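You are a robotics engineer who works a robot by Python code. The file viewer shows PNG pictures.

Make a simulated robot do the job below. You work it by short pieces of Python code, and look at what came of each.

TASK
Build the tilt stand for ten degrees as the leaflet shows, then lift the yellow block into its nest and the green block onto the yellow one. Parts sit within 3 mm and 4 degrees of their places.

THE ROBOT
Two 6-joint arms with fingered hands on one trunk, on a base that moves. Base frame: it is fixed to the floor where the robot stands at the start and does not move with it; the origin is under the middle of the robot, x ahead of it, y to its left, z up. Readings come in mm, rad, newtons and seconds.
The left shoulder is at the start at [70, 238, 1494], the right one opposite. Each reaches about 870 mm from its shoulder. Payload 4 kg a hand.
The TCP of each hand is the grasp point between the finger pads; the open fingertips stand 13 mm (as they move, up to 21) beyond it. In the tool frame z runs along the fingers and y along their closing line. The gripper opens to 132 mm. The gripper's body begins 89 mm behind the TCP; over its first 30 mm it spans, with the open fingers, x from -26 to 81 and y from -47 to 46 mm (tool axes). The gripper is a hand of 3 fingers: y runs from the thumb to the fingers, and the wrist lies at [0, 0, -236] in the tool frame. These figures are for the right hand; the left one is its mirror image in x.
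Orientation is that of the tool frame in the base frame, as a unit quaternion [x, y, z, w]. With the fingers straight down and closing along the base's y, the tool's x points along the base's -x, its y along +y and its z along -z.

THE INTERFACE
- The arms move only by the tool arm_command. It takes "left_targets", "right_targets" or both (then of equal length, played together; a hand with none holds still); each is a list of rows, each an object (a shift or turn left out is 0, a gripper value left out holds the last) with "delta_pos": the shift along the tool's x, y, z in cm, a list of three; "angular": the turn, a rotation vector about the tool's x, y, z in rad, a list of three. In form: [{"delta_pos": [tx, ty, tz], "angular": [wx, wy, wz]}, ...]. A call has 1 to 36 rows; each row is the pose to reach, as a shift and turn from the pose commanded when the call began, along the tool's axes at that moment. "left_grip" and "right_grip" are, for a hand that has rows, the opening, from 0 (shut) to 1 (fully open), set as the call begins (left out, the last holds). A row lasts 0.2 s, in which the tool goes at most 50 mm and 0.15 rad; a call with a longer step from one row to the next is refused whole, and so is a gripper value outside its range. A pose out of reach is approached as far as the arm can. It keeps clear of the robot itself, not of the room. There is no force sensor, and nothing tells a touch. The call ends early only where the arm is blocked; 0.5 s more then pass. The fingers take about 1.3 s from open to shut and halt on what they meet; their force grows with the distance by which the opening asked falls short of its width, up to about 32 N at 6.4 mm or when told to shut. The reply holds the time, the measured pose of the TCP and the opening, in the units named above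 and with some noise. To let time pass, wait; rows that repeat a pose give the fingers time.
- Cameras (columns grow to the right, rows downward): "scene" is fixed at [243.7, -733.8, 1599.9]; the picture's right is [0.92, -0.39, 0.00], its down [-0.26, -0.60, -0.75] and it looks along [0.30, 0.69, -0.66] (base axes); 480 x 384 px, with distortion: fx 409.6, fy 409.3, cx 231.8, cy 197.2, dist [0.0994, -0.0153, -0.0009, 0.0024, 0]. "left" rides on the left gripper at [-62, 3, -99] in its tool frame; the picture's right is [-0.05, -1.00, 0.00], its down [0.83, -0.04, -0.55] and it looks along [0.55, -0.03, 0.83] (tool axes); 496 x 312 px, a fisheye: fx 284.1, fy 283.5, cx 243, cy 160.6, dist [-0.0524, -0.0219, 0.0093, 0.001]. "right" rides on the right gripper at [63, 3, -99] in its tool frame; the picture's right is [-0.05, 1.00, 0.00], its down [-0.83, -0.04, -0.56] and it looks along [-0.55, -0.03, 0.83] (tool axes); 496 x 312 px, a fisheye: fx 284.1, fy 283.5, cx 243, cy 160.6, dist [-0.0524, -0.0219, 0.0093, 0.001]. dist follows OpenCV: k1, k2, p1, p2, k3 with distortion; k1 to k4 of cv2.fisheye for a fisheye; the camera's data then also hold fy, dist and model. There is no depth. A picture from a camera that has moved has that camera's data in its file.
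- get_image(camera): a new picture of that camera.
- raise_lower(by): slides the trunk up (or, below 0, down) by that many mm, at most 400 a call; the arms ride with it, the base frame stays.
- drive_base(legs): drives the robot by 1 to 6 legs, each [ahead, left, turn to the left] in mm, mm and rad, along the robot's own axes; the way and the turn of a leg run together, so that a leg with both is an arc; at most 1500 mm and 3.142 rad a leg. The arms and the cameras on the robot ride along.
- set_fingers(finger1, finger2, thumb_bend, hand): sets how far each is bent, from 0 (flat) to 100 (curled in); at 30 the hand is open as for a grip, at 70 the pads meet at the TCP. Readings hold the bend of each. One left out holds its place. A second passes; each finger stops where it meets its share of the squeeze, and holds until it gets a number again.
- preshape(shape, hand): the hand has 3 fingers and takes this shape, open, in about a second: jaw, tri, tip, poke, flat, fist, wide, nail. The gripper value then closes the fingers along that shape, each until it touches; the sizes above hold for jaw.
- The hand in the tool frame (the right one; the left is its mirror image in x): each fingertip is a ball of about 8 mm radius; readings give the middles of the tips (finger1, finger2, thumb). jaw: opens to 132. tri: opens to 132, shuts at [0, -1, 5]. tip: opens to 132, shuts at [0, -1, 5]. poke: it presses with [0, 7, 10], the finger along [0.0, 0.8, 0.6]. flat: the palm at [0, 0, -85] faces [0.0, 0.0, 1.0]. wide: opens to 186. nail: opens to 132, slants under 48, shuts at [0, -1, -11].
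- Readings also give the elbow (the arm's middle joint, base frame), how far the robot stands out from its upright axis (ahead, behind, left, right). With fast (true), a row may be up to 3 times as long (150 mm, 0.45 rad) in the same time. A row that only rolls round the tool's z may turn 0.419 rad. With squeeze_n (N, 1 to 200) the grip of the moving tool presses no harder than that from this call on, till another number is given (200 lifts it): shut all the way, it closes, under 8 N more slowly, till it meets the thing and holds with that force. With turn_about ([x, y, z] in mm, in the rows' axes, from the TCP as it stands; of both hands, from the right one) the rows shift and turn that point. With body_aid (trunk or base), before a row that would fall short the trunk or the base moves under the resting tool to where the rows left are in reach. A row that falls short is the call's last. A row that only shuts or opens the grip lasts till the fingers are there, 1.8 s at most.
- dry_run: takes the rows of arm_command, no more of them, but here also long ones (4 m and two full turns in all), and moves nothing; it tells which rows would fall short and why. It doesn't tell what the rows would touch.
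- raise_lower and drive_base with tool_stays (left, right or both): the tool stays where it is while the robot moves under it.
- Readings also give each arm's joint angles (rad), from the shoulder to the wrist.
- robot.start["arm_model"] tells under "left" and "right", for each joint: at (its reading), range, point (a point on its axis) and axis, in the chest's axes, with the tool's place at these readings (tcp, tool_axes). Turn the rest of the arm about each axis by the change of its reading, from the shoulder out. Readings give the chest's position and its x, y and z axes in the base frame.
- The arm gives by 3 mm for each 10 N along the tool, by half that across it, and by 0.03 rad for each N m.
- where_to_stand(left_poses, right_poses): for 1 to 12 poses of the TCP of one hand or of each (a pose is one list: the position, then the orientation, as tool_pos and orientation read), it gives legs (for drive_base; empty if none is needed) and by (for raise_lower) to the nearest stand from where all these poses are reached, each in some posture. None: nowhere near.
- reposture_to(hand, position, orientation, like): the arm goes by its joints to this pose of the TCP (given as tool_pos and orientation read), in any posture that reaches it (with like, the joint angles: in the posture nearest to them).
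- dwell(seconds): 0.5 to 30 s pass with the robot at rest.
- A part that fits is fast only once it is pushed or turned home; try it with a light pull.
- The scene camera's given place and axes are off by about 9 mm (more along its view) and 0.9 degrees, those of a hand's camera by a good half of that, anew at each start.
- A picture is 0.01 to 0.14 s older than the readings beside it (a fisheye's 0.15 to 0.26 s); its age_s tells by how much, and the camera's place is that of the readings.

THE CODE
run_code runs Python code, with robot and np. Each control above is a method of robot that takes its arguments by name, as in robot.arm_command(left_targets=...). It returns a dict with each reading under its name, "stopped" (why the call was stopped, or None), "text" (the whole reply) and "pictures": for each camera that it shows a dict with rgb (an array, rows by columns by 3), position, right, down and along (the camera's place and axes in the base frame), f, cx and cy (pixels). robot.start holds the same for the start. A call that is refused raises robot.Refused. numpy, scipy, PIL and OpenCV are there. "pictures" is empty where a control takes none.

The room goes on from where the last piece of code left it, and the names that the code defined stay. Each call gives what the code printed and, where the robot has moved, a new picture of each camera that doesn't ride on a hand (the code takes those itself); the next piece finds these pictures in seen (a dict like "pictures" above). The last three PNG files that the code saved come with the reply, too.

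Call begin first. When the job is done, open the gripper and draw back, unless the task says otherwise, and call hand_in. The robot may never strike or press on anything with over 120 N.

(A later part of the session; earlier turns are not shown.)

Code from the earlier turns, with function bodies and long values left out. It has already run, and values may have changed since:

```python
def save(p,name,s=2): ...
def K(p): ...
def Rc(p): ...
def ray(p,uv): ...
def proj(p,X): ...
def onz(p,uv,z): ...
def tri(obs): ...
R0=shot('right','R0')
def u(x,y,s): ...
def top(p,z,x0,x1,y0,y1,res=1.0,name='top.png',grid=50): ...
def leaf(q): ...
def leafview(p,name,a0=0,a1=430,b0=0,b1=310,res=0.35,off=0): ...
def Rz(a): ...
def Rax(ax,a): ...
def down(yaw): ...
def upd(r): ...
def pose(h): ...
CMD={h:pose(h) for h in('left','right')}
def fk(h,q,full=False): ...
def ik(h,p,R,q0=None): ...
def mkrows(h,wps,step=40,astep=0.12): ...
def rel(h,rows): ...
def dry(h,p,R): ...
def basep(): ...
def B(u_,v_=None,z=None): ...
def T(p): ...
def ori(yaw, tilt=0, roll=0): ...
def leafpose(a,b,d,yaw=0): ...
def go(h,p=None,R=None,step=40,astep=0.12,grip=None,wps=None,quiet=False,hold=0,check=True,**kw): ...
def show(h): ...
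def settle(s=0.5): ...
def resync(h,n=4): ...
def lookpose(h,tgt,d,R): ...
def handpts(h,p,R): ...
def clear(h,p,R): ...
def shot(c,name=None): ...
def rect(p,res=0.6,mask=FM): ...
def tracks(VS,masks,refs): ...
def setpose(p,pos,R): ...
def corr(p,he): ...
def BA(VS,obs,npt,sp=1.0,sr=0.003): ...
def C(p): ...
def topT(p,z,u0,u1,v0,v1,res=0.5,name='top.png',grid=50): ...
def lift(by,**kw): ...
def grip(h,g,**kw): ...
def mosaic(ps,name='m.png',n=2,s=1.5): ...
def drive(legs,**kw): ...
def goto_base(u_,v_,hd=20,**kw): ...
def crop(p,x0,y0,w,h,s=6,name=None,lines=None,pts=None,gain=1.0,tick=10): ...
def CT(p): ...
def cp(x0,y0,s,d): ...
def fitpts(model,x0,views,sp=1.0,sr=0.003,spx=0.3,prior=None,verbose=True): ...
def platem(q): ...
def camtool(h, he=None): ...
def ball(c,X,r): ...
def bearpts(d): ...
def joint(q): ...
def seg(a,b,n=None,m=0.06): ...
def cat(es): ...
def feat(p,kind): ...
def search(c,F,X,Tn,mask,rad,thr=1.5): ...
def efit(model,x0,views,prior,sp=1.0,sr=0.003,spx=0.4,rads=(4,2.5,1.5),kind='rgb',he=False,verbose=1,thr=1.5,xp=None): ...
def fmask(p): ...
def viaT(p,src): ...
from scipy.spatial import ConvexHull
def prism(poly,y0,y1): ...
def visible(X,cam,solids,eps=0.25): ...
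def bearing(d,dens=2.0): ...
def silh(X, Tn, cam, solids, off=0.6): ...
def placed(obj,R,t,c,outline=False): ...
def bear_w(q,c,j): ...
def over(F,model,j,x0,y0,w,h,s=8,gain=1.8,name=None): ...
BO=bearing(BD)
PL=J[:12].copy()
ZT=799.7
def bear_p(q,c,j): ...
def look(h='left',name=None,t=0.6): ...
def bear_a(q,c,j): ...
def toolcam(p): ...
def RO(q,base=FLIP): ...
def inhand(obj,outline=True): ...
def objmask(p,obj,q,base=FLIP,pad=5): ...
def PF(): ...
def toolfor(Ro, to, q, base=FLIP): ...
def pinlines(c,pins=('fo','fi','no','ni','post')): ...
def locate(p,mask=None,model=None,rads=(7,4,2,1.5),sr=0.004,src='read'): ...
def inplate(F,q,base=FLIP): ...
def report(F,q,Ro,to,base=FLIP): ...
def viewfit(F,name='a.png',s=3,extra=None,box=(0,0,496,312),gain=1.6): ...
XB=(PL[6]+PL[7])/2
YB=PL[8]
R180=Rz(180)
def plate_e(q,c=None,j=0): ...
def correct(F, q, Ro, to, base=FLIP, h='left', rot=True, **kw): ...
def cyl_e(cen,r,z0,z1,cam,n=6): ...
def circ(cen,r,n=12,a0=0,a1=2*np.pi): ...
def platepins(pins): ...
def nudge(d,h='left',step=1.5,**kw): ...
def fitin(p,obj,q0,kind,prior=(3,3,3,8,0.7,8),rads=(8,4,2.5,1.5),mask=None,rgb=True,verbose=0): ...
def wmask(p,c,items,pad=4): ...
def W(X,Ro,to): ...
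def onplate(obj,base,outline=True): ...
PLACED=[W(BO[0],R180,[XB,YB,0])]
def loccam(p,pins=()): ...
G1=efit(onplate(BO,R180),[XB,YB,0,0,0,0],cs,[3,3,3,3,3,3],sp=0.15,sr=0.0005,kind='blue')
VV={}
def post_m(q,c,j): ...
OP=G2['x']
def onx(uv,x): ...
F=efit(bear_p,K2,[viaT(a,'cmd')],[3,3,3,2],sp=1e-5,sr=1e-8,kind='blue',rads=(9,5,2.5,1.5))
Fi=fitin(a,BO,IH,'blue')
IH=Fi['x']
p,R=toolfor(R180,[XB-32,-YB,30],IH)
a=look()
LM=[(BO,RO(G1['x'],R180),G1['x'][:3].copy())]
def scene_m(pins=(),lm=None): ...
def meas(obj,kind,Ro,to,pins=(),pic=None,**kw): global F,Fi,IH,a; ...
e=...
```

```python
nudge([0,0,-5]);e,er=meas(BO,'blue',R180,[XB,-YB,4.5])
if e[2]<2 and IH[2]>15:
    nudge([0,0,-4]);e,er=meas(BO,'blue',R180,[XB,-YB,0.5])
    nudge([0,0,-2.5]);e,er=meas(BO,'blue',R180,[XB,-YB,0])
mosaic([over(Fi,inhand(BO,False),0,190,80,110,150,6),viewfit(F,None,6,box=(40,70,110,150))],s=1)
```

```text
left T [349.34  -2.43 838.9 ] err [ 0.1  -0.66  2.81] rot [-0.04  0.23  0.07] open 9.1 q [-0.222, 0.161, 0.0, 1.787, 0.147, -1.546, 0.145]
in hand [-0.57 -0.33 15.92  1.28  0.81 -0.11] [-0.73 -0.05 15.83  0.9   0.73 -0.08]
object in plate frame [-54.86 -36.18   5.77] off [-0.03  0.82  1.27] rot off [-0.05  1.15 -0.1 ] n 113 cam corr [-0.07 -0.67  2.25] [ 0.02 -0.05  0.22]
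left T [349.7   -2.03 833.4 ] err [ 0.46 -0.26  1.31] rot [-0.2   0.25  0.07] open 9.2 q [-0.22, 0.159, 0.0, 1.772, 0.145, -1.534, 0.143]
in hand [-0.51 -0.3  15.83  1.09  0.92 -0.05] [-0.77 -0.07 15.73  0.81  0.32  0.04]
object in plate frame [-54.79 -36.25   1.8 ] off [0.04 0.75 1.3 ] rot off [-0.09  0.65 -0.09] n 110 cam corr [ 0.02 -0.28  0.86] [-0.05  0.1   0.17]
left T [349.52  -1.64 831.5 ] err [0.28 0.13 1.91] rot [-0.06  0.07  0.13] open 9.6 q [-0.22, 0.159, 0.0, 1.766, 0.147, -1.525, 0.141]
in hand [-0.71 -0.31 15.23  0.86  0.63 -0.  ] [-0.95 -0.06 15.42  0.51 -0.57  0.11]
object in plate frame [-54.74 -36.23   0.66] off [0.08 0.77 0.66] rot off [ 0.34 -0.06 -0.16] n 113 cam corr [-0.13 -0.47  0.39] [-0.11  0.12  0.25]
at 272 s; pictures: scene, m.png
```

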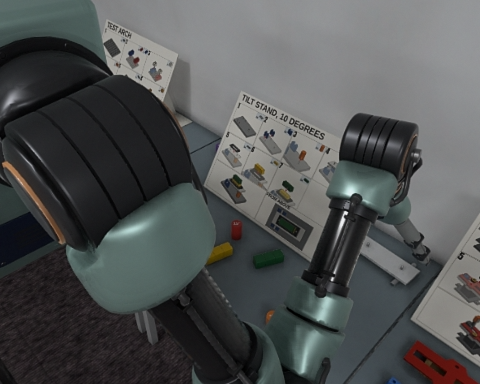

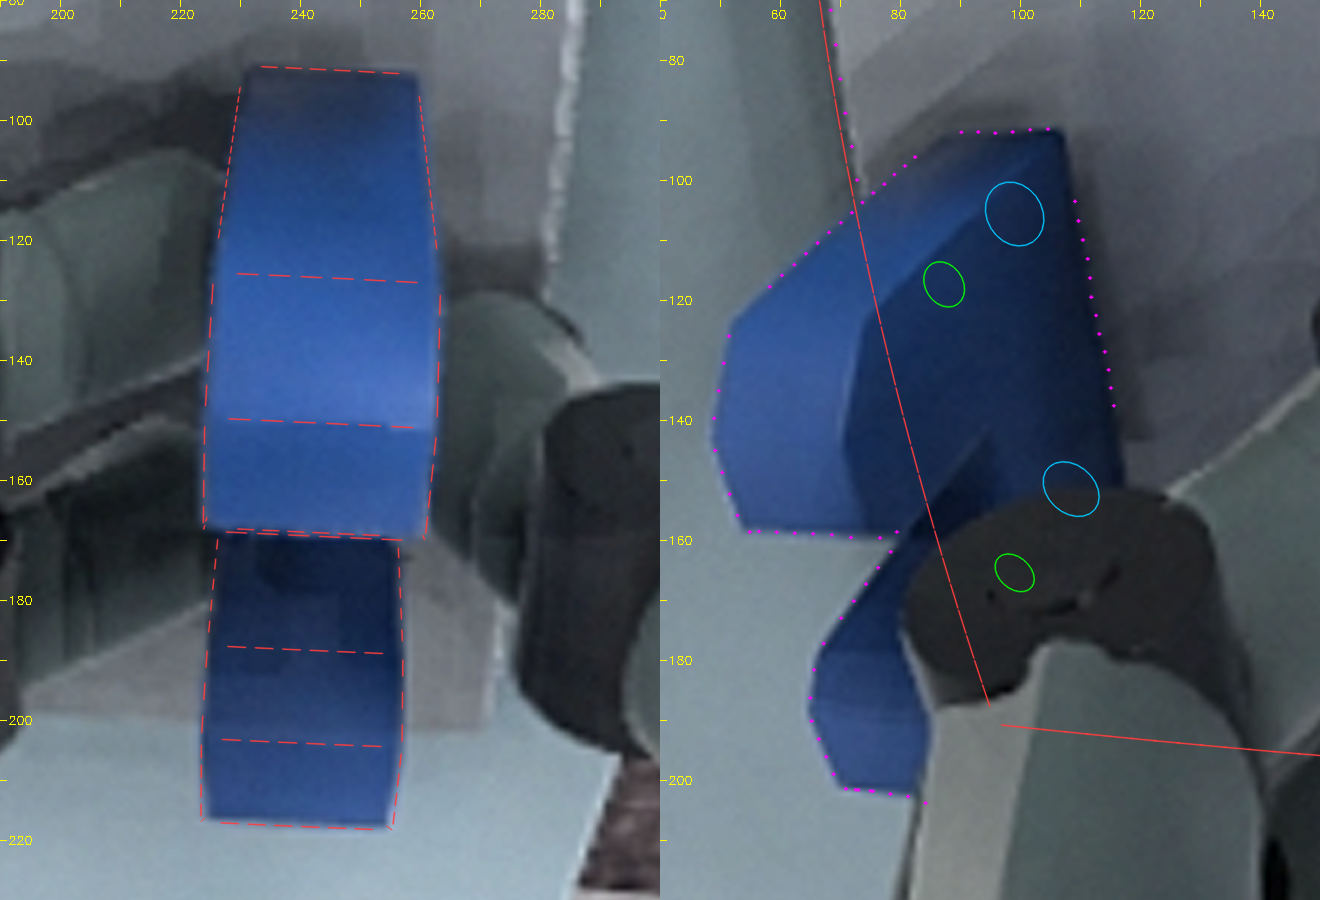

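```python
nudge([0,0,-1.5]);nudge([0,0,2.5])
grip('left',0.2,squeeze_n=5);settle(0.5)
nudge([0,0,55],step=8);a0=look()
go('left',B(385,-45,900),ori(-180,5),grip=1.0,squeeze_n=20);a1=look()
go('left',wps=[(B(400,-60,900),ori(-90,0))]);a3=look()
go('left',B(440,-60,900),ori(0,-12));a2=look()
cs=[]
for p in(a0,a1,a2,a3):
    Fq=locate(p,wmask(p,viaT(p,'read'),[W(BO[0],R180,[XB,-YB,0])]),scene_m(()),rads=(7,3,1.5));c=Fq['cams'][0];c['mask']=fmask(p);cs.append(c)
G2=efit(onplate(BO,R180),[XB,-YB,0,0,0,0],cs,[3,3,3,3,3,3],sp=0.15,sr=0.0005,kind='blue')
mosaic([a0,a1,a2,a3])
M=platem(PL);o=[]
for c in cs[1:]:
    x,y=proj(c,M['post'])[0];o.append(crop(c,int(x)-20,int(y)-26,40,40,12,lines=pinlines(c,['post']),gain=1.8))
mosaic(o,'a.png',3,1)
```

```text
left T [349.52  -1.64 831.3 ] err [0.28 0.13 3.21] rot [-0.06  0.07  0.13] open 9.6 q [-0.22, 0.161, 0.0, 1.766, 0.147, -1.525, 0.141]
left T [349.52  -1.64 831.8 ] err [0.28 0.13 1.21] rot [-0.06  0.07  0.13] open 9.6 q [-0.22, 0.161, 0.0, 1.768, 0.148, -1.527, 0.143]
open 26.4 [62.0, 62.0, 62.0] [[-12.4, 20.7, 4.5], [12.0, 20.6, 4.4], [0.1, -22.6, 3.8]]
left T [349.5   -2.27 886.5 ] err [ 0.27 -0.51  0.91] rot [-0.13  0.16 -0.03] open 26.6 q [-0.227, 0.199, 0.0, 1.943, 0.185, -1.693, 0.182]
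left T [386.4  -44.75 902.  ] err [1.4  0.25 2.  ] rot [-0.29  0.05  0.04] open 131.5 q [-0.159, 0.024, 0.0, 1.941, 0.03, -1.691, -1.564]
left T [401.29 -61.14 901.8 ] err [ 1.29 -1.14  1.8 ] rot [-0.29  0.22 -0.05] open 131.5 q [-0.047, -0.037, 0.0, 1.833, -0.031, -1.785, -0.01]
left T [440.98 -60.58 900.4 ] err [ 0.98 -0.58  0.4 ] rot [-0.3   0.07  0.19] open 131.5 q [0.227, -0.026, 0.0, 1.491, -0.019, -1.927, 1.574]
x [-54.62 -37.68   0.31   0.1   -0.57   0.28] 
 sd [0.13 0.11 0.16 0.1  0.18 0.09] n 382 med px 0.19
at 289 s; pictures: scene, m.png, a.png
```

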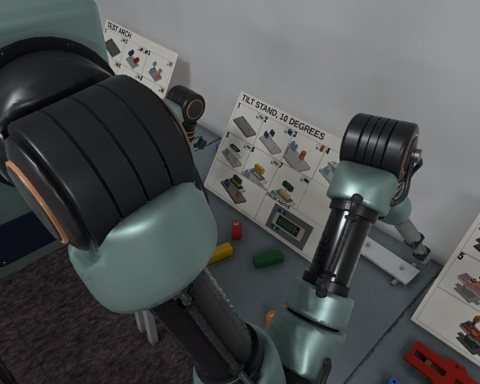

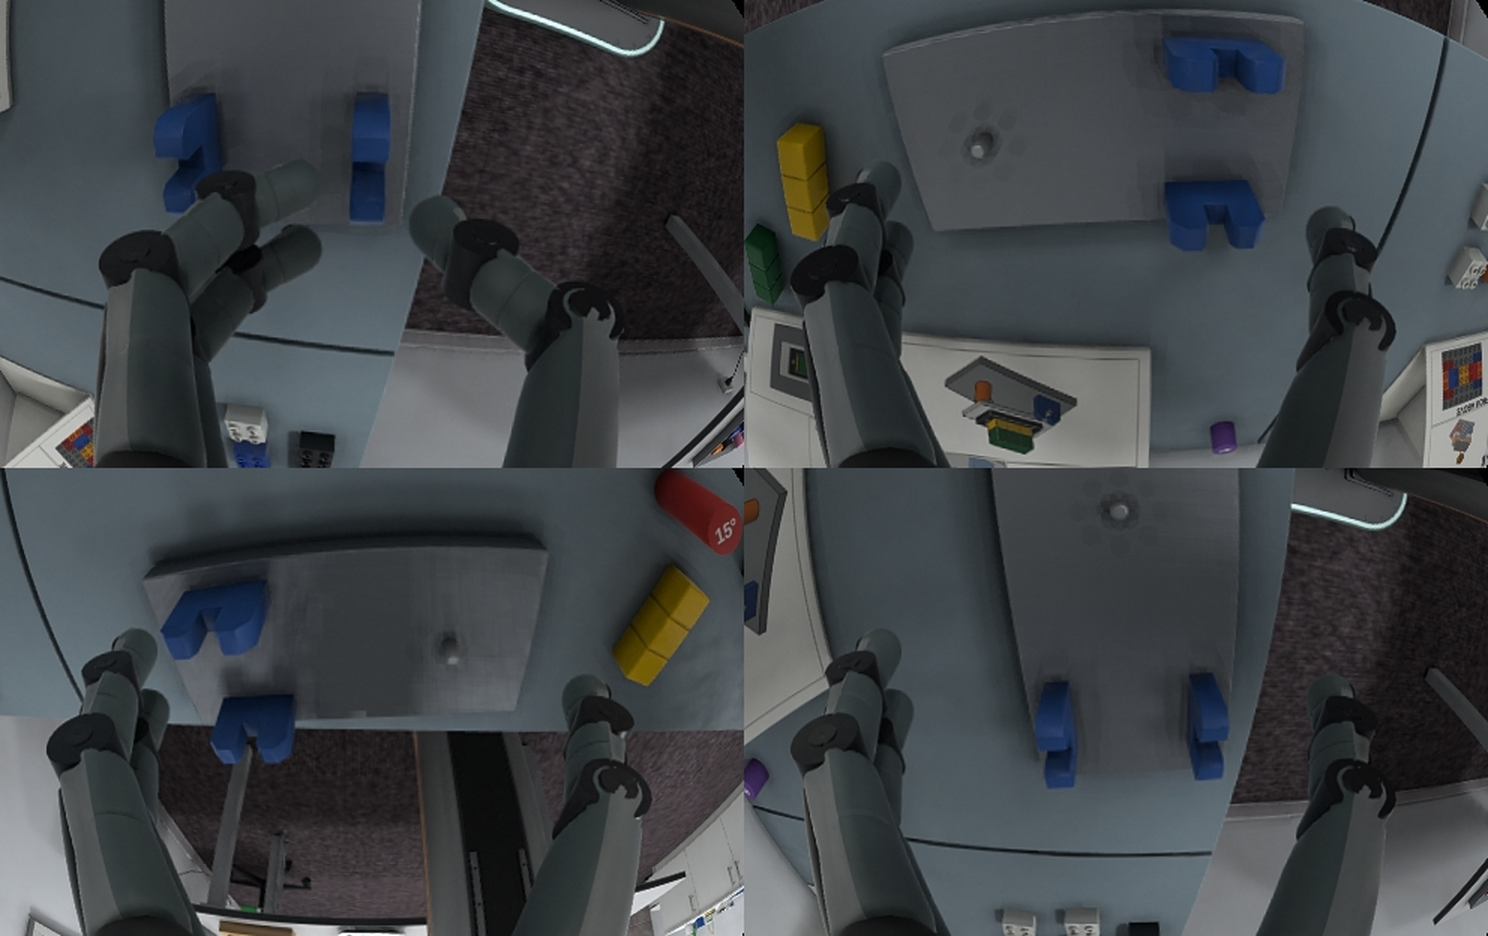

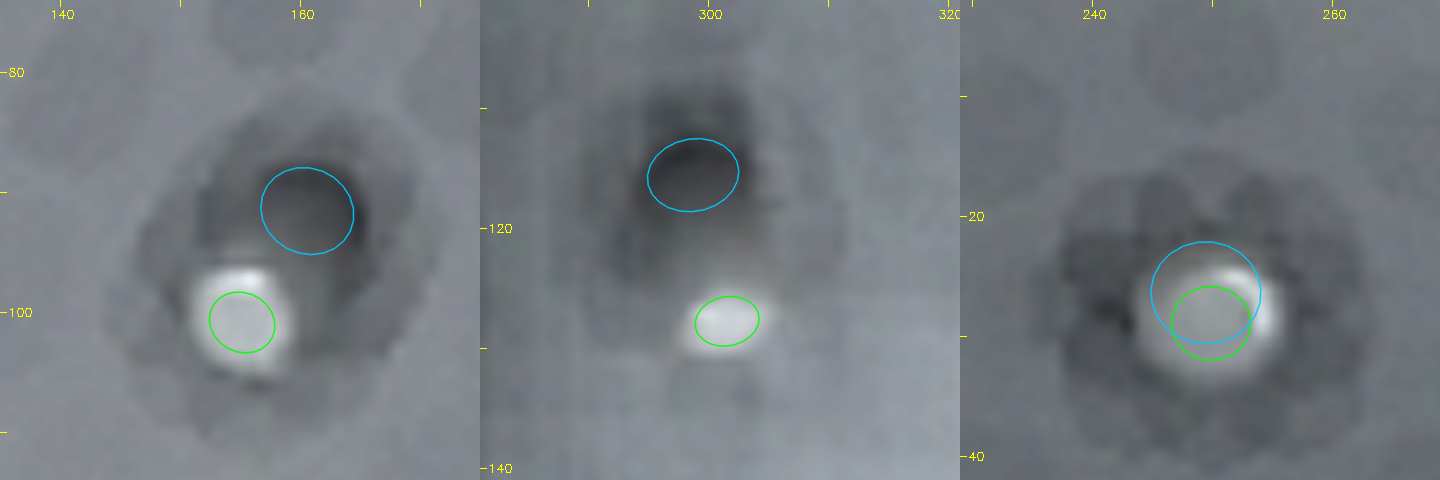

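```python
LM.append((BO,RO(G2['x'],R180),G2['x'][:3].copy()))
go('left',B(400,-48,925),ori(-90,0))
goto_base(0,-550,-5);resync('left',2)
go('left',B(OP[0],OP[1],890),ori(-90),grip=0.42);a=look()
go('left',B(OP[0],OP[1],862),step=10);b=look()
G=efit(post_m,OP,[viaT(a,'cmd'),viaT(b,'cmd')],[3,3,2,0.1,0.3],sp=0.5,sr=0.002,kind='orange',rads=(9,4,2,1.5),verbose=2)
mosaic([over(G,post_m,0,150,50,200,150,3.5),over(G,post_m,1,150,50,200,150,3.5)],s=1)
```

```text
left T [399.86 -48.7  926.8 ] err [-0.14 -0.7   1.8 ] rot [-0.06 -0.32 -0.21] open 131.5 q [-0.038, 0.007, 0.0, 1.906, 0.009, -1.861, -0.005]
base [  -1.02 -545.45    0.  ] -4.8128454790989155 chest [   0.88 -547.84 1421.2 ]
left T [ 386.81 -467.28  888.8 ] err [ 1.29  0.84 -1.2 ] rot [-0.03 -0.16 -0.3 ] open 69.0 q [-0.314, -0.017, 0.0, 2.037, -0.017, -1.719, 0.421]
left T [ 383.46 -467.12  861.3 ] err [-2.06  1.   -0.7 ] rot [ 0.07 -0.09 -0.46] open 55.0 q [-0.314, -0.019, 0.0, 1.951, -0.019, -1.634, 0.419]
x [ 382.28 -466.75  800.52   13.83   38.89] 
 sd [0.41 0.56 0.91 0.08 0.25] n 116 med px 0.06
[[-0.23  0.07  0.26 -0.04 -0.06 -0.02]
 [ 0.14 -0.14 -0.24  0.03 -0.01 -0.02]]
at 301 s; pictures: scene, m.png
```

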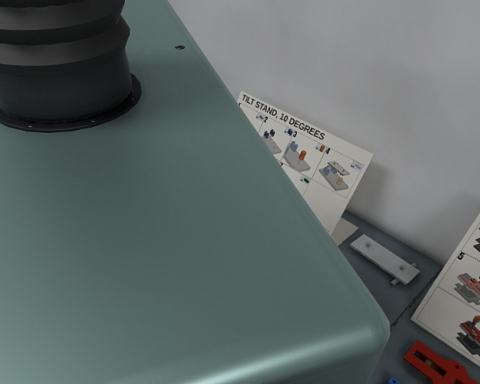

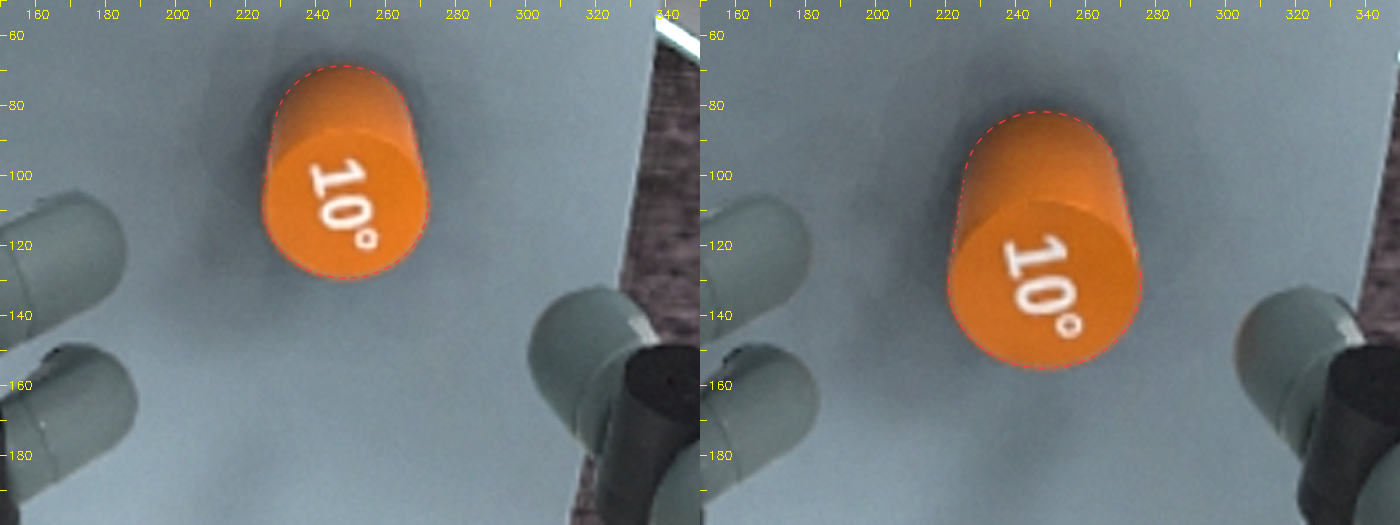

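```python
op=G['x'].copy();PR,PH=13.82,38.9
go('left',B(op[0]-1.4,op[1],op[2]+24),step=6);a=look()
G=efit(post_m,op,[viaT(a,'cmd')],[3,3,2,0.01,0.01],sp=1e-5,sr=1e-8,kind='orange',rads=(9,4,2,1.5))
grip('left',0,squeeze_n=5);settle(1.5);grip('left',0,squeeze_n=12);b=look(t=1)
go('left',CMD['left'][0]+[0,0,60],step=6);c=look()
def post_h(full=False):
    def m(q,c,j):
        R=RO(q);cam=R.T@(c['position']-q[:3]);a=np.arctan2(cam[1],cam[0]);b=np.arccos(min(PR/np.hypot(*cam[:2]),1));z=np.zeros(3)
        es=[cyl_e(z,PR,2,PH-2,cam,12),circ([0,0,PH],PR,30,a+b,a+2*np.pi-b),circ(z,PR,20,a-b,a+b)]
        if full: es.append(circ([0,0,PH],PR,20,a-b,a+b))
        X,Tn=cat(es);return X@R.T+q[:3],Tn@R.T
    return m
POST=(*cat([circ([0,0,0],PR,24),circ([0,0,PH],PR,24)]),[np.unique(np.round(ConvexHull(np.vstack([circ([0,0,0],PR,24)[0],circ([0,0,PH],PR,24)[0]])).equations,5),axis=0)])
def fitpost(p,q0):
    tc=toolcam(p);tc['mask']=np.full((312,496),255,np.uint8)
    F=efit(post_h(),q0,[tc],[3,3,2,5,2,1e-6],sp=1e-5,sr=1e-8,kind='orange',rads=(8,4,2,1.5),verbose=0)
    F2=efit(post_h(True),F['x'],[tc],[3,3,2,5,3,1e-6],sp=1e-5,sr=1e-8,kind='rgb',rads=(2,1.5),verbose=0);print('in hand',F['x'],F2['x'],F2['sd']);return F2
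Fb=fitpost(b,[0,1.4,24,0,0,0]);Fi=fitpost(c,Fb['x']);IH=Fi['x']
mosaic([over(Fb,post_h(True),0,170,70,150,150,5,1.3),over(Fi,post_h(True),0,170,70,150,150,5,1.3)],s=1)
```

```text
left T [ 382.14 -466.64  823.4 ] err [ 1.27  0.11 -1.12] rot [ 0.07 -0.09 -0.46] open 55.0 q [-0.316, -0.016, 0.0, 1.831, -0.016, -1.513, 0.422]
x [ 380.96 -466.83  800.78   13.83   38.89] 
 sd [0.03 0.11 0.15 0.01 0.01] n 58 med px 0.07
open 20.4 [63.0, 63.0, 65.0] [[-11.7, 19.2, 5.8], [11.8, 19.0, 5.8], [-0.8, -17.9, 4.1]]
open 19.4 [63.0, 64.0, 65.0] [[-12.3, 18.7, 5.3], [11.8, 19.0, 5.8], [0.5, -17.3, 3.9]]
left T [ 380.72 -466.76  884.5 ] err [-0.16 -0.01 -0.02] rot [-0.03 -0.16 -0.46] open 19.4 q [-0.328, -0.021, 0.0, 2.032, -0.021, -1.702, 0.417]
in hand [ 0.11  2.28 24.07  0.82 -0.34  0.  ] [-0.03  2.24 23.75  0.95 -0.06  0.  ] [0.1  0.07 0.14 0.13 0.16 0.  ]
in hand [ 0.23  2.27 24.08  0.96  0.18  0.  ] [ 0.21  2.17 24.15  1.26  0.    0.  ] [0.1  0.07 0.14 0.13 0.14 0.  ]
at 312 s; pictures: scene, m.png
```

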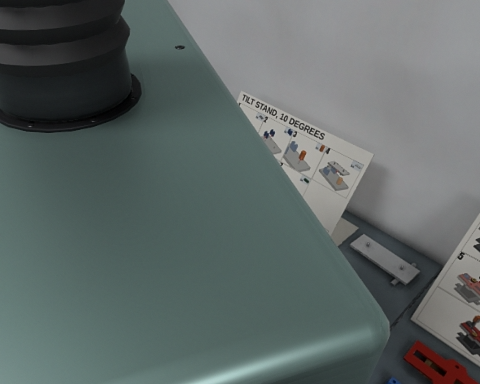

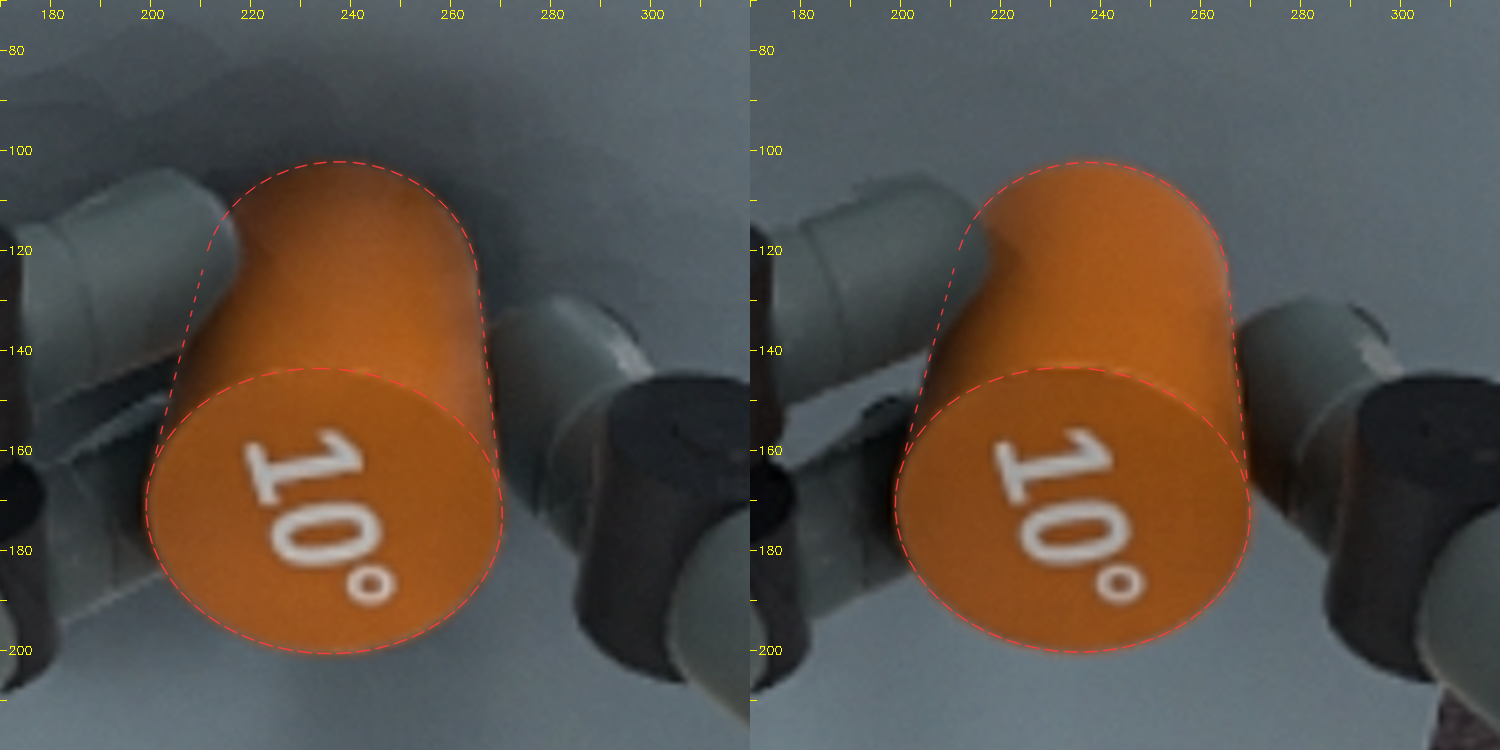

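```python
go('left',B(440,-490,930),step=12)
goto_base(0,-325,20);resync('left',2)
a=look();Fi=fitpost(a,IH);IH=Fi['x'];XP=PL[9]
p,R=toolfor(R180,[XP-25,0,30],IH);print(T(p),T(CMD['left'][0]))
go('left',wps=[(p+[0,0,50],R),(p,R)],step=12)
def measp(to,pins=()):
    global IH,Fi,F,a
    a=look();Fi=fitpost(a,IH);IH=Fi['x']
    F=locate(a,objmask(a,POST,IH),scene_m(pins),rads=(7,3,1.5));return report(F,IH,R180,to)
measp([XP-25,0,30]);viewfit(F,'b.png')
correct(F,IH,R180,[XP,0,20],step=5);measp([XP,0,20]);viewfit(F);
```

```text
left T [ 441.05 -489.89  928.4 ] err [ 1.05  0.11 -1.6 ] rot [-0.03 -0.16 -0.46] open 19.4 q [-0.108, -0.002, 0.0, 1.981, -0.002, -1.871, 0.426]
base [  -2.59 -329.91    0.  ] 19.881635491039564 chest [   2.61 -329.36 1421.7 ]
in hand [ 0.29  2.27 24.26  1.04 -0.1   0.  ] [ 0.12  2.24 23.8   1.1   0.21  0.  ] [0.1  0.07 0.14 0.13 0.13 0.  ]
[392.3  -80.89 868.7 ] [378.02 -93.21 928.8 ]
left T [391.98 -81.16 867.8 ] err [-0.32 -0.27 -0.9 ] rot [-0.12  0.08  0.02] open 19.0 q [-0.096, 0.042, 0.0, 1.777, 0.045, -1.665, 0.126]
in hand [ 0.22  2.29 24.33 -0.1  -0.4   0.  ] [ 0.07  2.24 23.99 -0.01  0.02  0.  ] [0.1  0.07 0.15 0.13 0.16 0.  ]
object in plate frame [27.84 -0.85 29.81] off [-0.16 -0.85 -0.19] rot off [ 0.83 -0.28  0.13] n 194 cam corr [ 0.03  0.53 -0.47] [-0.03  0.22  0.02]
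left T [ 397.52 -105.42  858.3 ] err [ 1.18  0.44 -0.63] rot [ 0.   -0.24  0.22] open 19.0 q [-0.077, -0.042, 0.0, 1.73, -0.044, -1.641, 0.11]
in hand [ 0.22  2.25 24.36 -0.05 -0.52  0.  ] [ 0.01  2.31 23.99 -0.15 -0.17  0.  ] [0.1  0.07 0.15 0.14 0.14 0.  ]
object in plate frame [50.92  0.64 19.68] off [-2.08  0.64 -0.32] rot off [ 0.4  -0.01  0.21] n 256 cam corr [0.7  1.58 0.85] [-0.13  0.28  0.04]
at 325 s; pictures: scene, b.png, a.png
```

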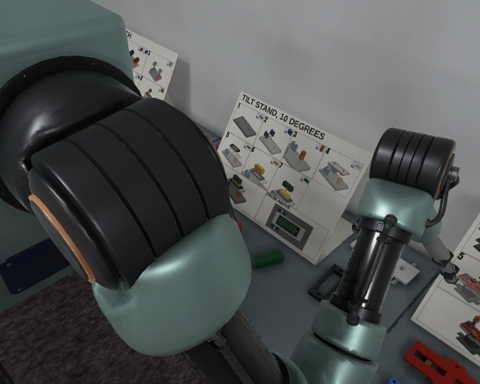

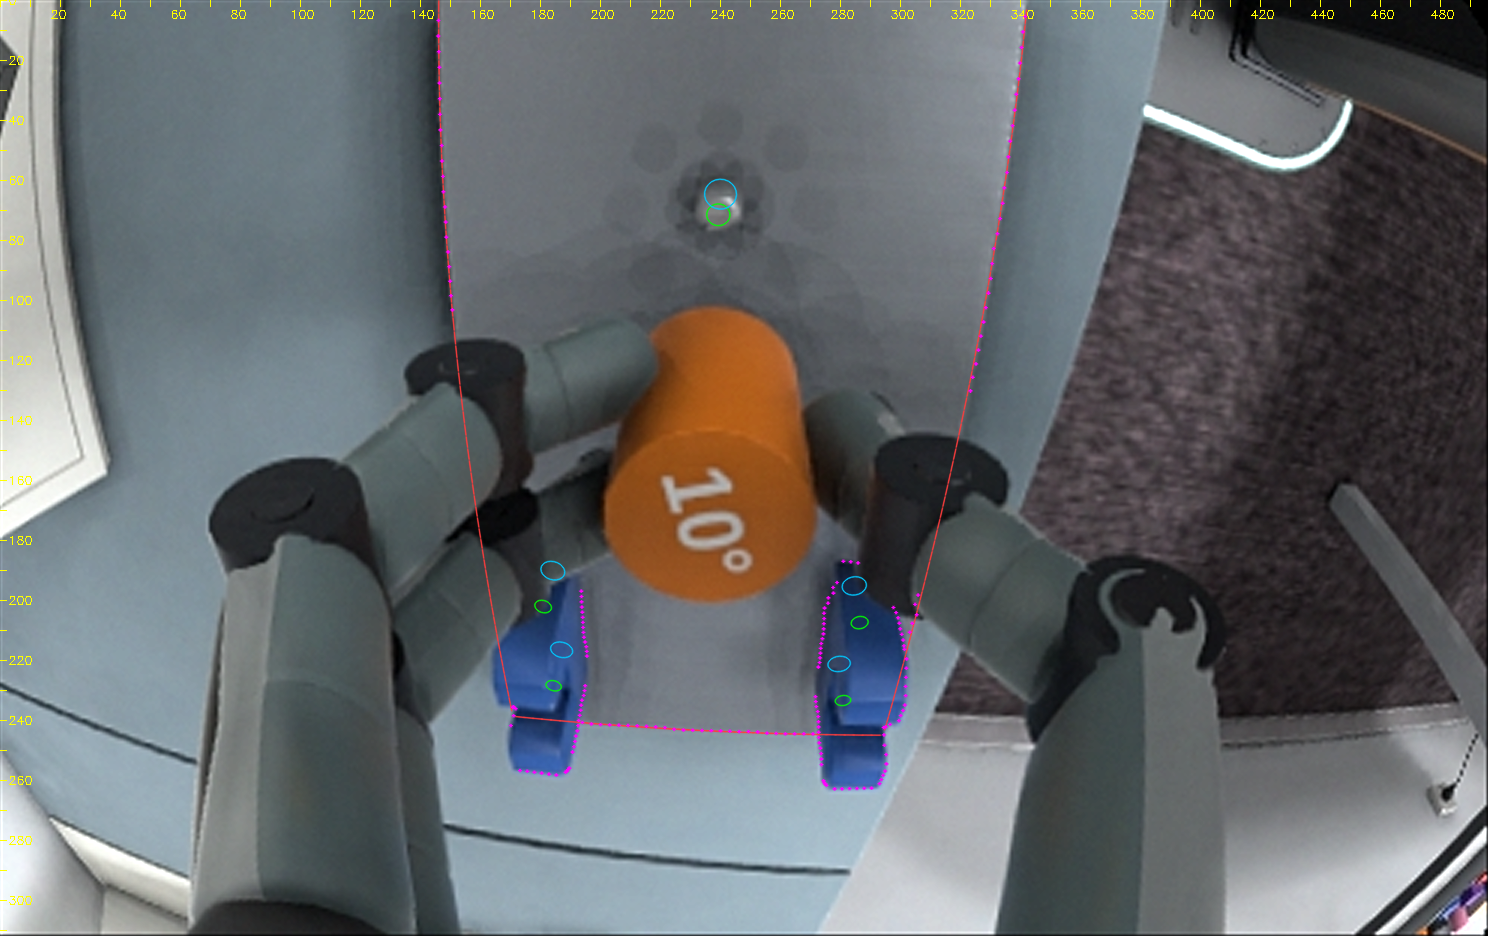

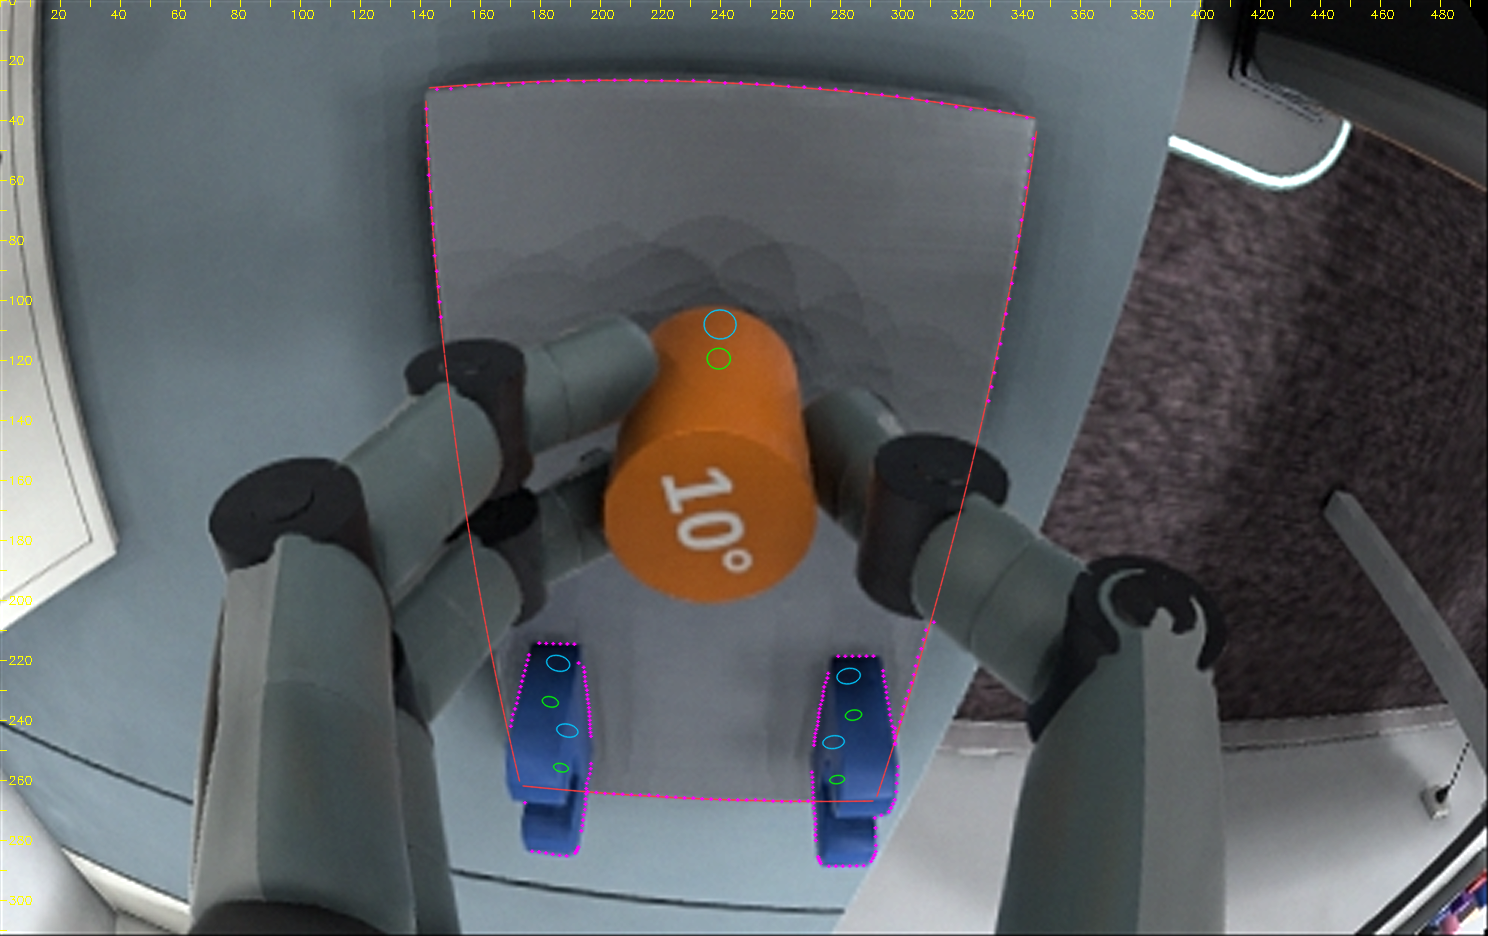

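```python
for i in range(4):
    correct(F,IH,R180,[XP,0,17.5],step=1.5,rot=False,quiet=True);e,er=measp([XP,0,17.5])
    if np.hypot(*e[:2])<0.55: break
else: raise RuntimeError('not converged')
nudge([0,0,-7]);e,er=measp([XP,0,10.5])
```

```text
in hand [ 0.17  2.31 24.23 -0.14 -0.39  0.  ] [ 0.04  2.27 23.99 -0.09 -0.09  0.  ] [0.1  0.07 0.15 0.14 0.15 0.  ]
object in plate frame [52.69 -0.06 17.8 ] off [-0.31 -0.06  0.3 ] rot off [0.45 0.03 0.16] n 252 cam corr [-0.97  0.79  0.02] [-0.08  0.16  0.02]
left T [ 396.3  -106.14  848.8 ] err [ 0.2   1.84 -0.96] rot [ 0.   -0.24  0.22] open 19.0 q [-0.077, -0.045, 0.0, 1.698, -0.049, -1.611, 0.11]
in hand [ 0.16  2.22 24.24 -0.05 -0.47  0.  ] [ 0.05  2.16 24.05  0.12 -0.27  0.  ] [0.1  0.07 0.15 0.14 0.15 0.  ]
object in plate frame [52.85  0.18 10.35] off [-0.15  0.18 -0.15] rot off [ 0.19 -0.15  0.17] n 244 cam corr [ 0.11  0.58 -0.14] [-0.09  0.21  0.04]
at 329 s; pictures: scene
```

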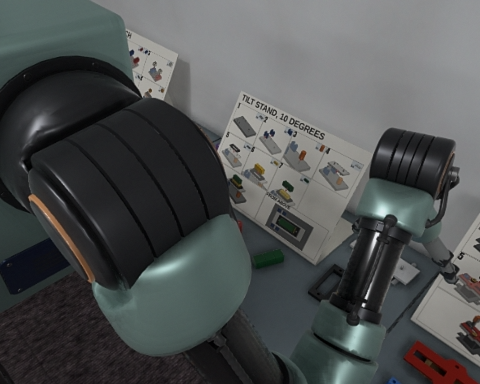

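```python
nudge([0,0,-6]);e,er=measp([XP,0,4.5])
assert e[2]<1.5
nudge([0,0,-5]);e,er=measp([XP,0,0])
nudge([0,0,-2]);e,er=measp([XP,0,0])
assert e[2]<1.5
nudge([0,0,2]);grip('left',0.33,squeeze_n=5);settle(0.8)
nudge([0,0,50],step=8);a0=look()
go('left',B(385,-70,910),ori(-180,5),grip=1.0,squeeze_n=20);a1=look()
go('left',wps=[(B(400,-60,910),ori(-90,0)),(B(440,-70,910),ori(0,-10))]);a2=look()
cs=[]
for p in(a0,a1,a2):
    Fq=locate(p,wmask(p,viaT(p,'read'),[W(POST[0],R180,[XP,0,0])]),scene_m(()),rads=(7,3,1.5));c=Fq['cams'][0];c['mask']=fmask(p);cs.append(c)
G3=efit(post_m,[*W(np.array([[XP,0,0]]),np.eye(3),0)[0],PR,PH],cs,[3,3,3,.01,.01],sp=0.15,sr=0.0005,kind='orange');print(PF()[0].T@(G3['x'][:3]-PF()[1]))
mosaic([a1,a2])
```

```text
left T [ 396.64 -106.37  843.6 ] err [ 0.54  1.61 -0.16] rot [ 0.07 -0.33  0.22] open 19.0 q [-0.077, -0.047, 0.0, 1.681, -0.051, -1.592, 0.112]
in hand [ 0.32  2.29 24.26  0.13 -0.01  0.  ] [ 0.14  2.25 23.94  0.22  0.23  0.  ] [0.1  0.07 0.15 0.14 0.15 0.  ]
object in plate frame [53.21 -0.17  4.58] off [ 0.21 -0.17  0.08] rot off [0.1  0.4  0.18] n 241 cam corr [0.49 0.02 0.48] [-0.13  0.2   0.02]
left T [ 396.3  -106.14  839.5 ] err [0.2  1.84 0.74] rot [ 0.   -0.24  0.22] open 19.0 q [-0.075, -0.044, 0.0, 1.665, -0.047, -1.58, 0.112]
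in hand [ 0.05  2.14 24.05  0.56 -0.85  0.  ] [ 0.05  2.05 23.9   0.75 -0.56  0.  ] [0.1  0.07 0.14 0.13 0.15 0.  ]
object in plate frame [52.84  0.06  0.92] off [-0.16  0.06  0.92] rot off [-0.44 -0.47  0.15] n 227 cam corr [0.08 0.59 0.16] [-0.05  0.2   0.06]
left T [ 396.3  -106.14  839.  ] err [0.2  1.84 2.24] rot [ 0.07 -0.33  0.22] open 19.2 q [-0.073, -0.044, 0.0, 1.662, -0.047, -1.576, 0.112]
in hand [ 0.03  2.12 23.55  0.63 -0.86  0.  ] [-0.01  2.05 23.31  0.78 -0.47  0.  ] [0.1  0.07 0.14 0.13 0.17 0.  ]
object in plate frame [52.93  0.08  1.14] off [-0.07  0.08  1.14] rot off [-0.4  -0.43  0.14] n 224 cam corr [0.01 0.87 0.06] [0.05 0.23 0.09]
left T [ 396.39 -106.18  839.3 ] err [0.29 1.8  0.54] rot [ 0.   -0.24  0.22] open 19.2 q [-0.073, -0.044, 0.0, 1.662, -0.047, -1.58, 0.112]
open 42.4 [57.0, 57.0, 57.0] [[-11.7, 28.4, 4.6], [12.3, 29.8, 5.4], [0.0, -31.1, 4.8]]
left T [ 396.07 -105.31  887.7 ] err [-0.03  2.67 -1.06] rot [ 0.07 -0.33  0.22] open 42.5 q [-0.075, -0.052, 0.0, 1.819, -0.056, -1.731, 0.103]
left T [383.53 -68.72 910.1 ] err [-1.47  1.28  0.1 ] rot [-0.15  0.14 -0.18] open 132.0 q [-0.161, 0.106, 0.0, 1.965, 0.106, -1.714, -1.531]
left T [439.58 -68.79 909.  ] err [-0.42  1.21 -1.  ] rot [-0.09  0.04  0.01] open 132.1 q [0.201, 0.072, 0.0, 1.555, 0.072, -1.927, 1.574]
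x [ 397.95 -105.46  815.96   13.81   38.9 ] 
 sd [0.12 0.11 0.17 0.01 0.01] n 174 med px 0.12
[53.09  0.14  1.01]
at 350 s; pictures: scene, m.png
```

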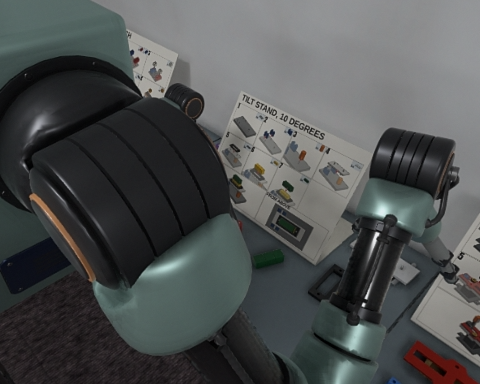

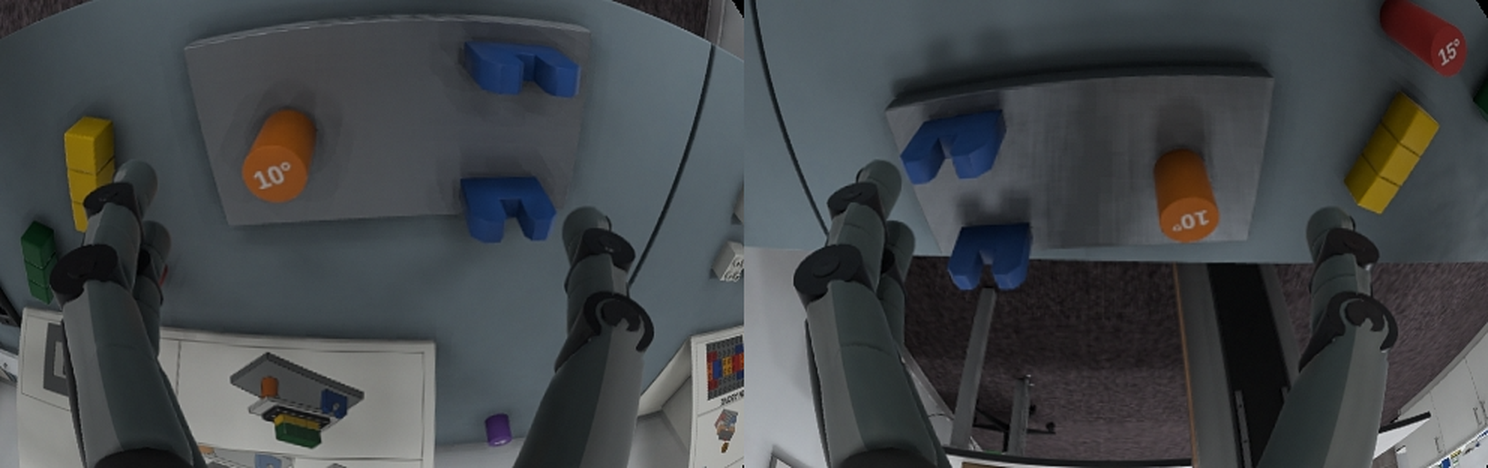

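```python
print('legs',T(onz(R0,[u(480,135,2),u(516,120,2)],0)))
c=viaT(VV['b'],'read')
crop(c,100,130,260,160,6,'a.png',gain=1.4)
topT(C(VV['b']),ZT,560,860,-720,-380,0.3,'top.png');
```

```text
legs [[ 375.25 -688.      0.  ]
 [ 373.56 -610.29    0.  ]]
at 350 s; pictures: a.png, top.png
```

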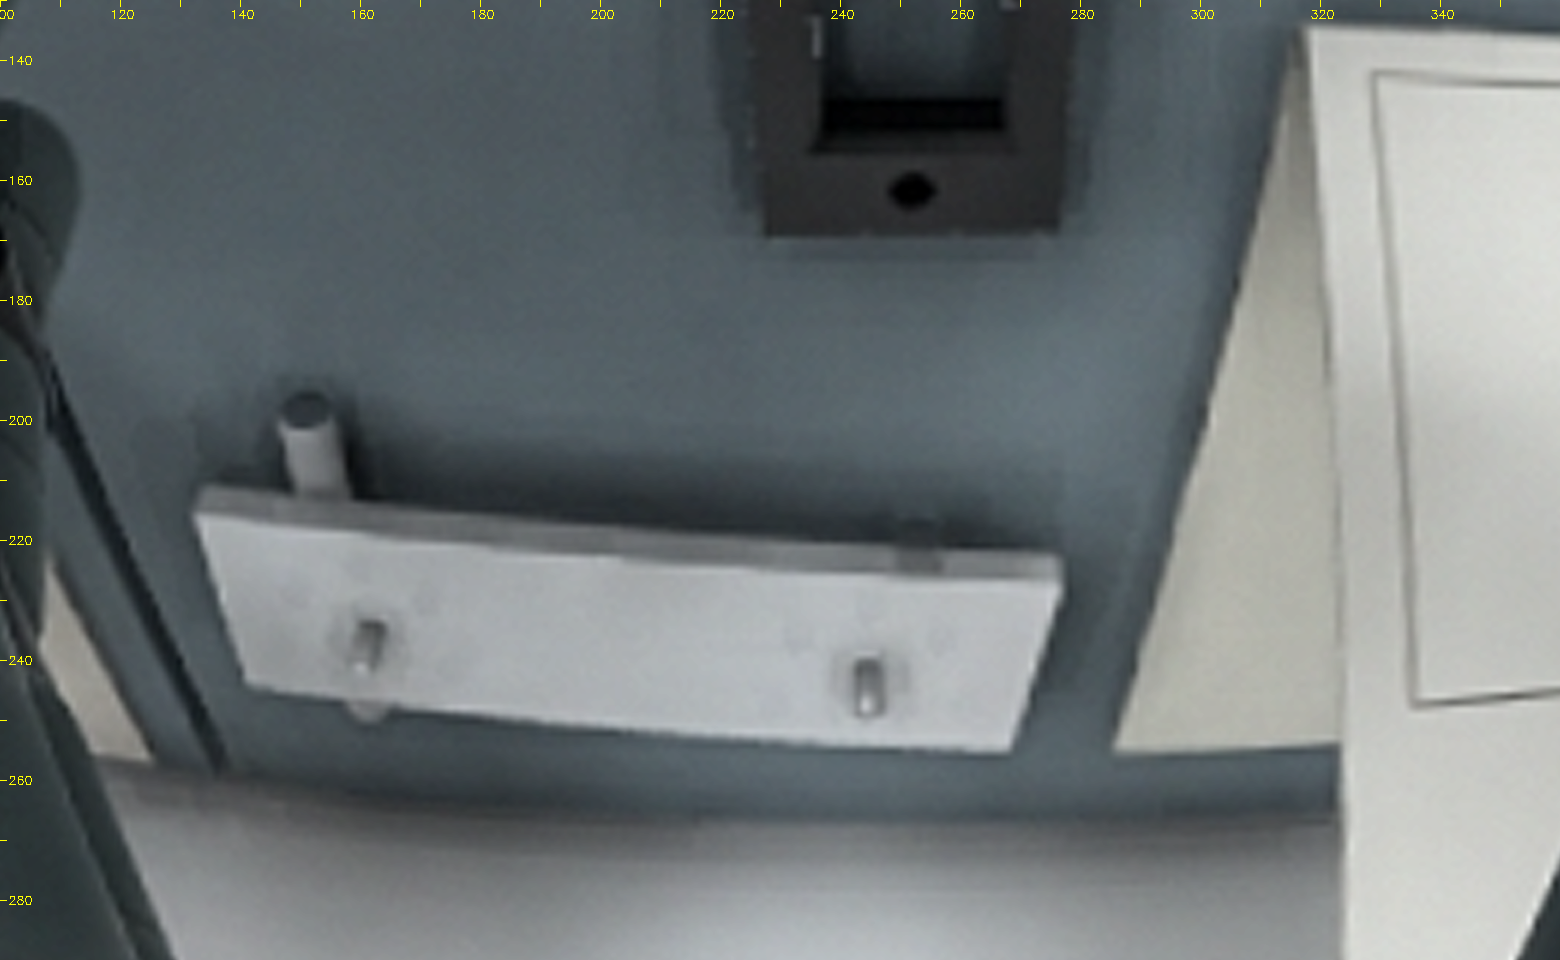

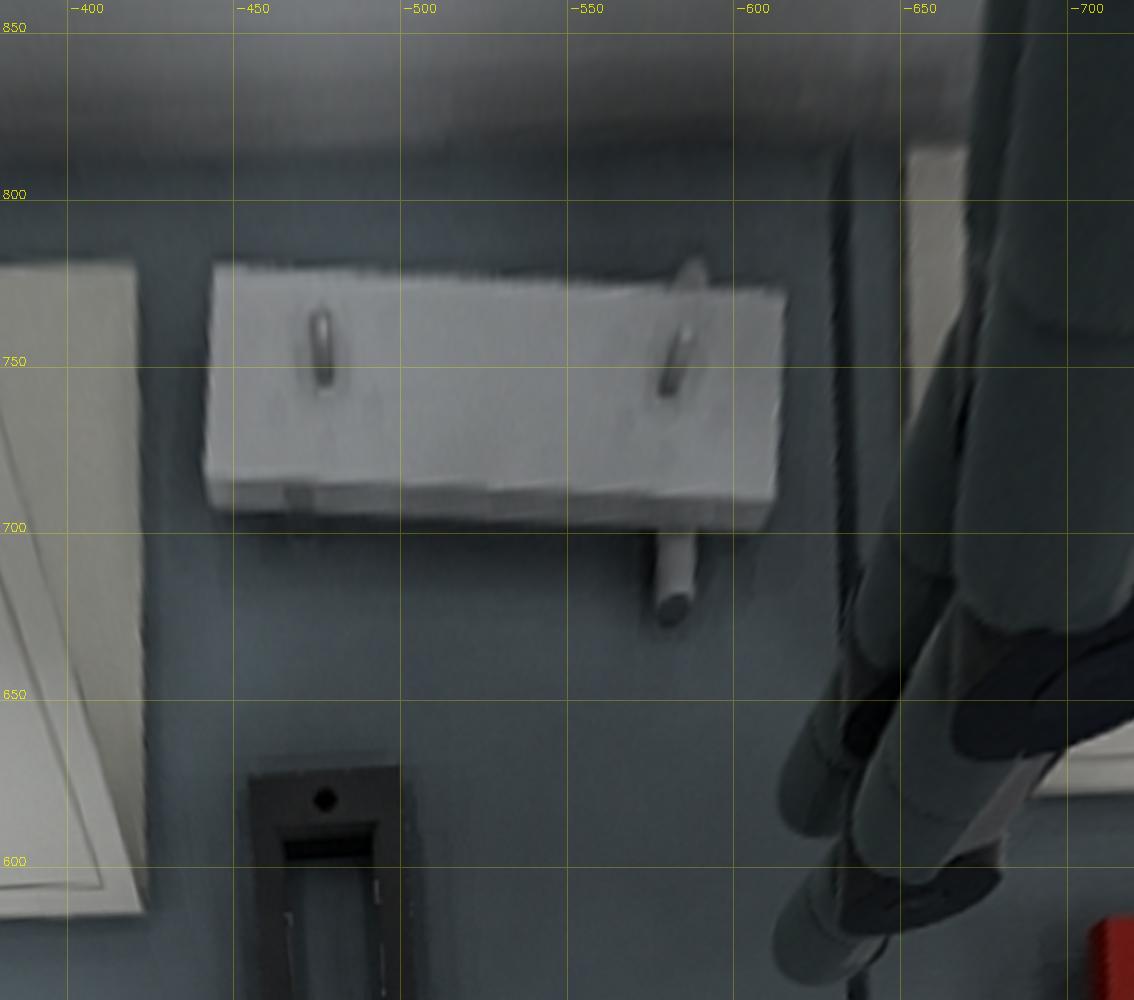

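```python
go('left',B(420,-87,935),ori(-90,0))
goto_base(40,-555,-5);resync('left',2);print(T(CMD['left'][0]))
go('left',B(600,-530,900),ori(-93),grip=0.6)
lift(-85,tool_stays='left');resync('left',2)
for p in[(720,-524,818),(720,-524,900),(620,-524,900),(520,-510,900)]: print(p,ik('left',B(*p),ori(-93)))
DV=[]
go('left',B(640,-530,885),ori(-180,5));DV.append(look())
go('left',B(640,-530,870),ori(-180,25));DV.append(look())
go('left',B(650,-530,890),ori(-93,0));DV.append(look())
mosaic(DV)
```

```text
left T [417.88 -86.33 933.7 ] err [-2.12  0.67 -1.3 ] rot [ 0.09  0.07 -0.05] open 132.1 q [0.023, 0.024, 0.0, 1.864, 0.024, -1.883, 0.01]
base [  40.79 -553.96    0.  ] -5.213915935690491 chest [  44.12 -555.06 1420.8 ]
[ 525.3  -510.45  935.1 ]
left T [ 599.85 -529.28  899.  ] err [-0.15  0.72 -1.  ] rot [-0.13  0.19 -0.07] open 80.5 q [0.246, 0.054, 0.0, 1.477, 0.054, -1.724, 0.379]
chest [  44.54 -555.64 1337.5 ]
(720, -524, 818) (array([ 0.67,  0.14,  0.  ,  0.82,  0.11, -1.49,  0.29]), 3.130057052796209e-12)
(720, -524, 900) (array([ 0.66,  0.15,  0.  ,  1.1 ,  0.12, -1.76,  0.31]), 4.287797141792867e-13)
(620, -524, 900) (array([ 0.35,  0.1 ,  0.  ,  1.6 ,  0.1 , -1.95,  0.39]), 7.593789035185097e-13)
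(520, -510, 900) (array([ 0.04,  0.02,  0.  ,  1.99,  0.02, -2.01,  0.39]), 6.287340746501145)
left T [ 640.68 -529.67  884.6 ] err [ 0.68  0.33 -0.4 ] rot [-0.06  0.01 -0.06] open 79.4 q [0.333, 0.082, 0.0, 1.574, 0.044, -1.824, -1.145]
left T [ 640.93 -531.04  870.  ] err [ 0.93 -1.04  0.  ] rot [-0.05 -0.21  0.28] open 79.4 q [0.091, -0.019, 0.0, 1.778, -0.199, -1.466, -1.152]
left T [ 650.1  -530.12  890.8 ] err [ 0.1  -0.12  0.8 ] rot [-0.13 -0.22  0.41] open 79.4 q [0.424, 0.108, 0.0, 1.457, 0.105, -1.876, 0.379]
at 371 s; pictures: scene, m.png
```

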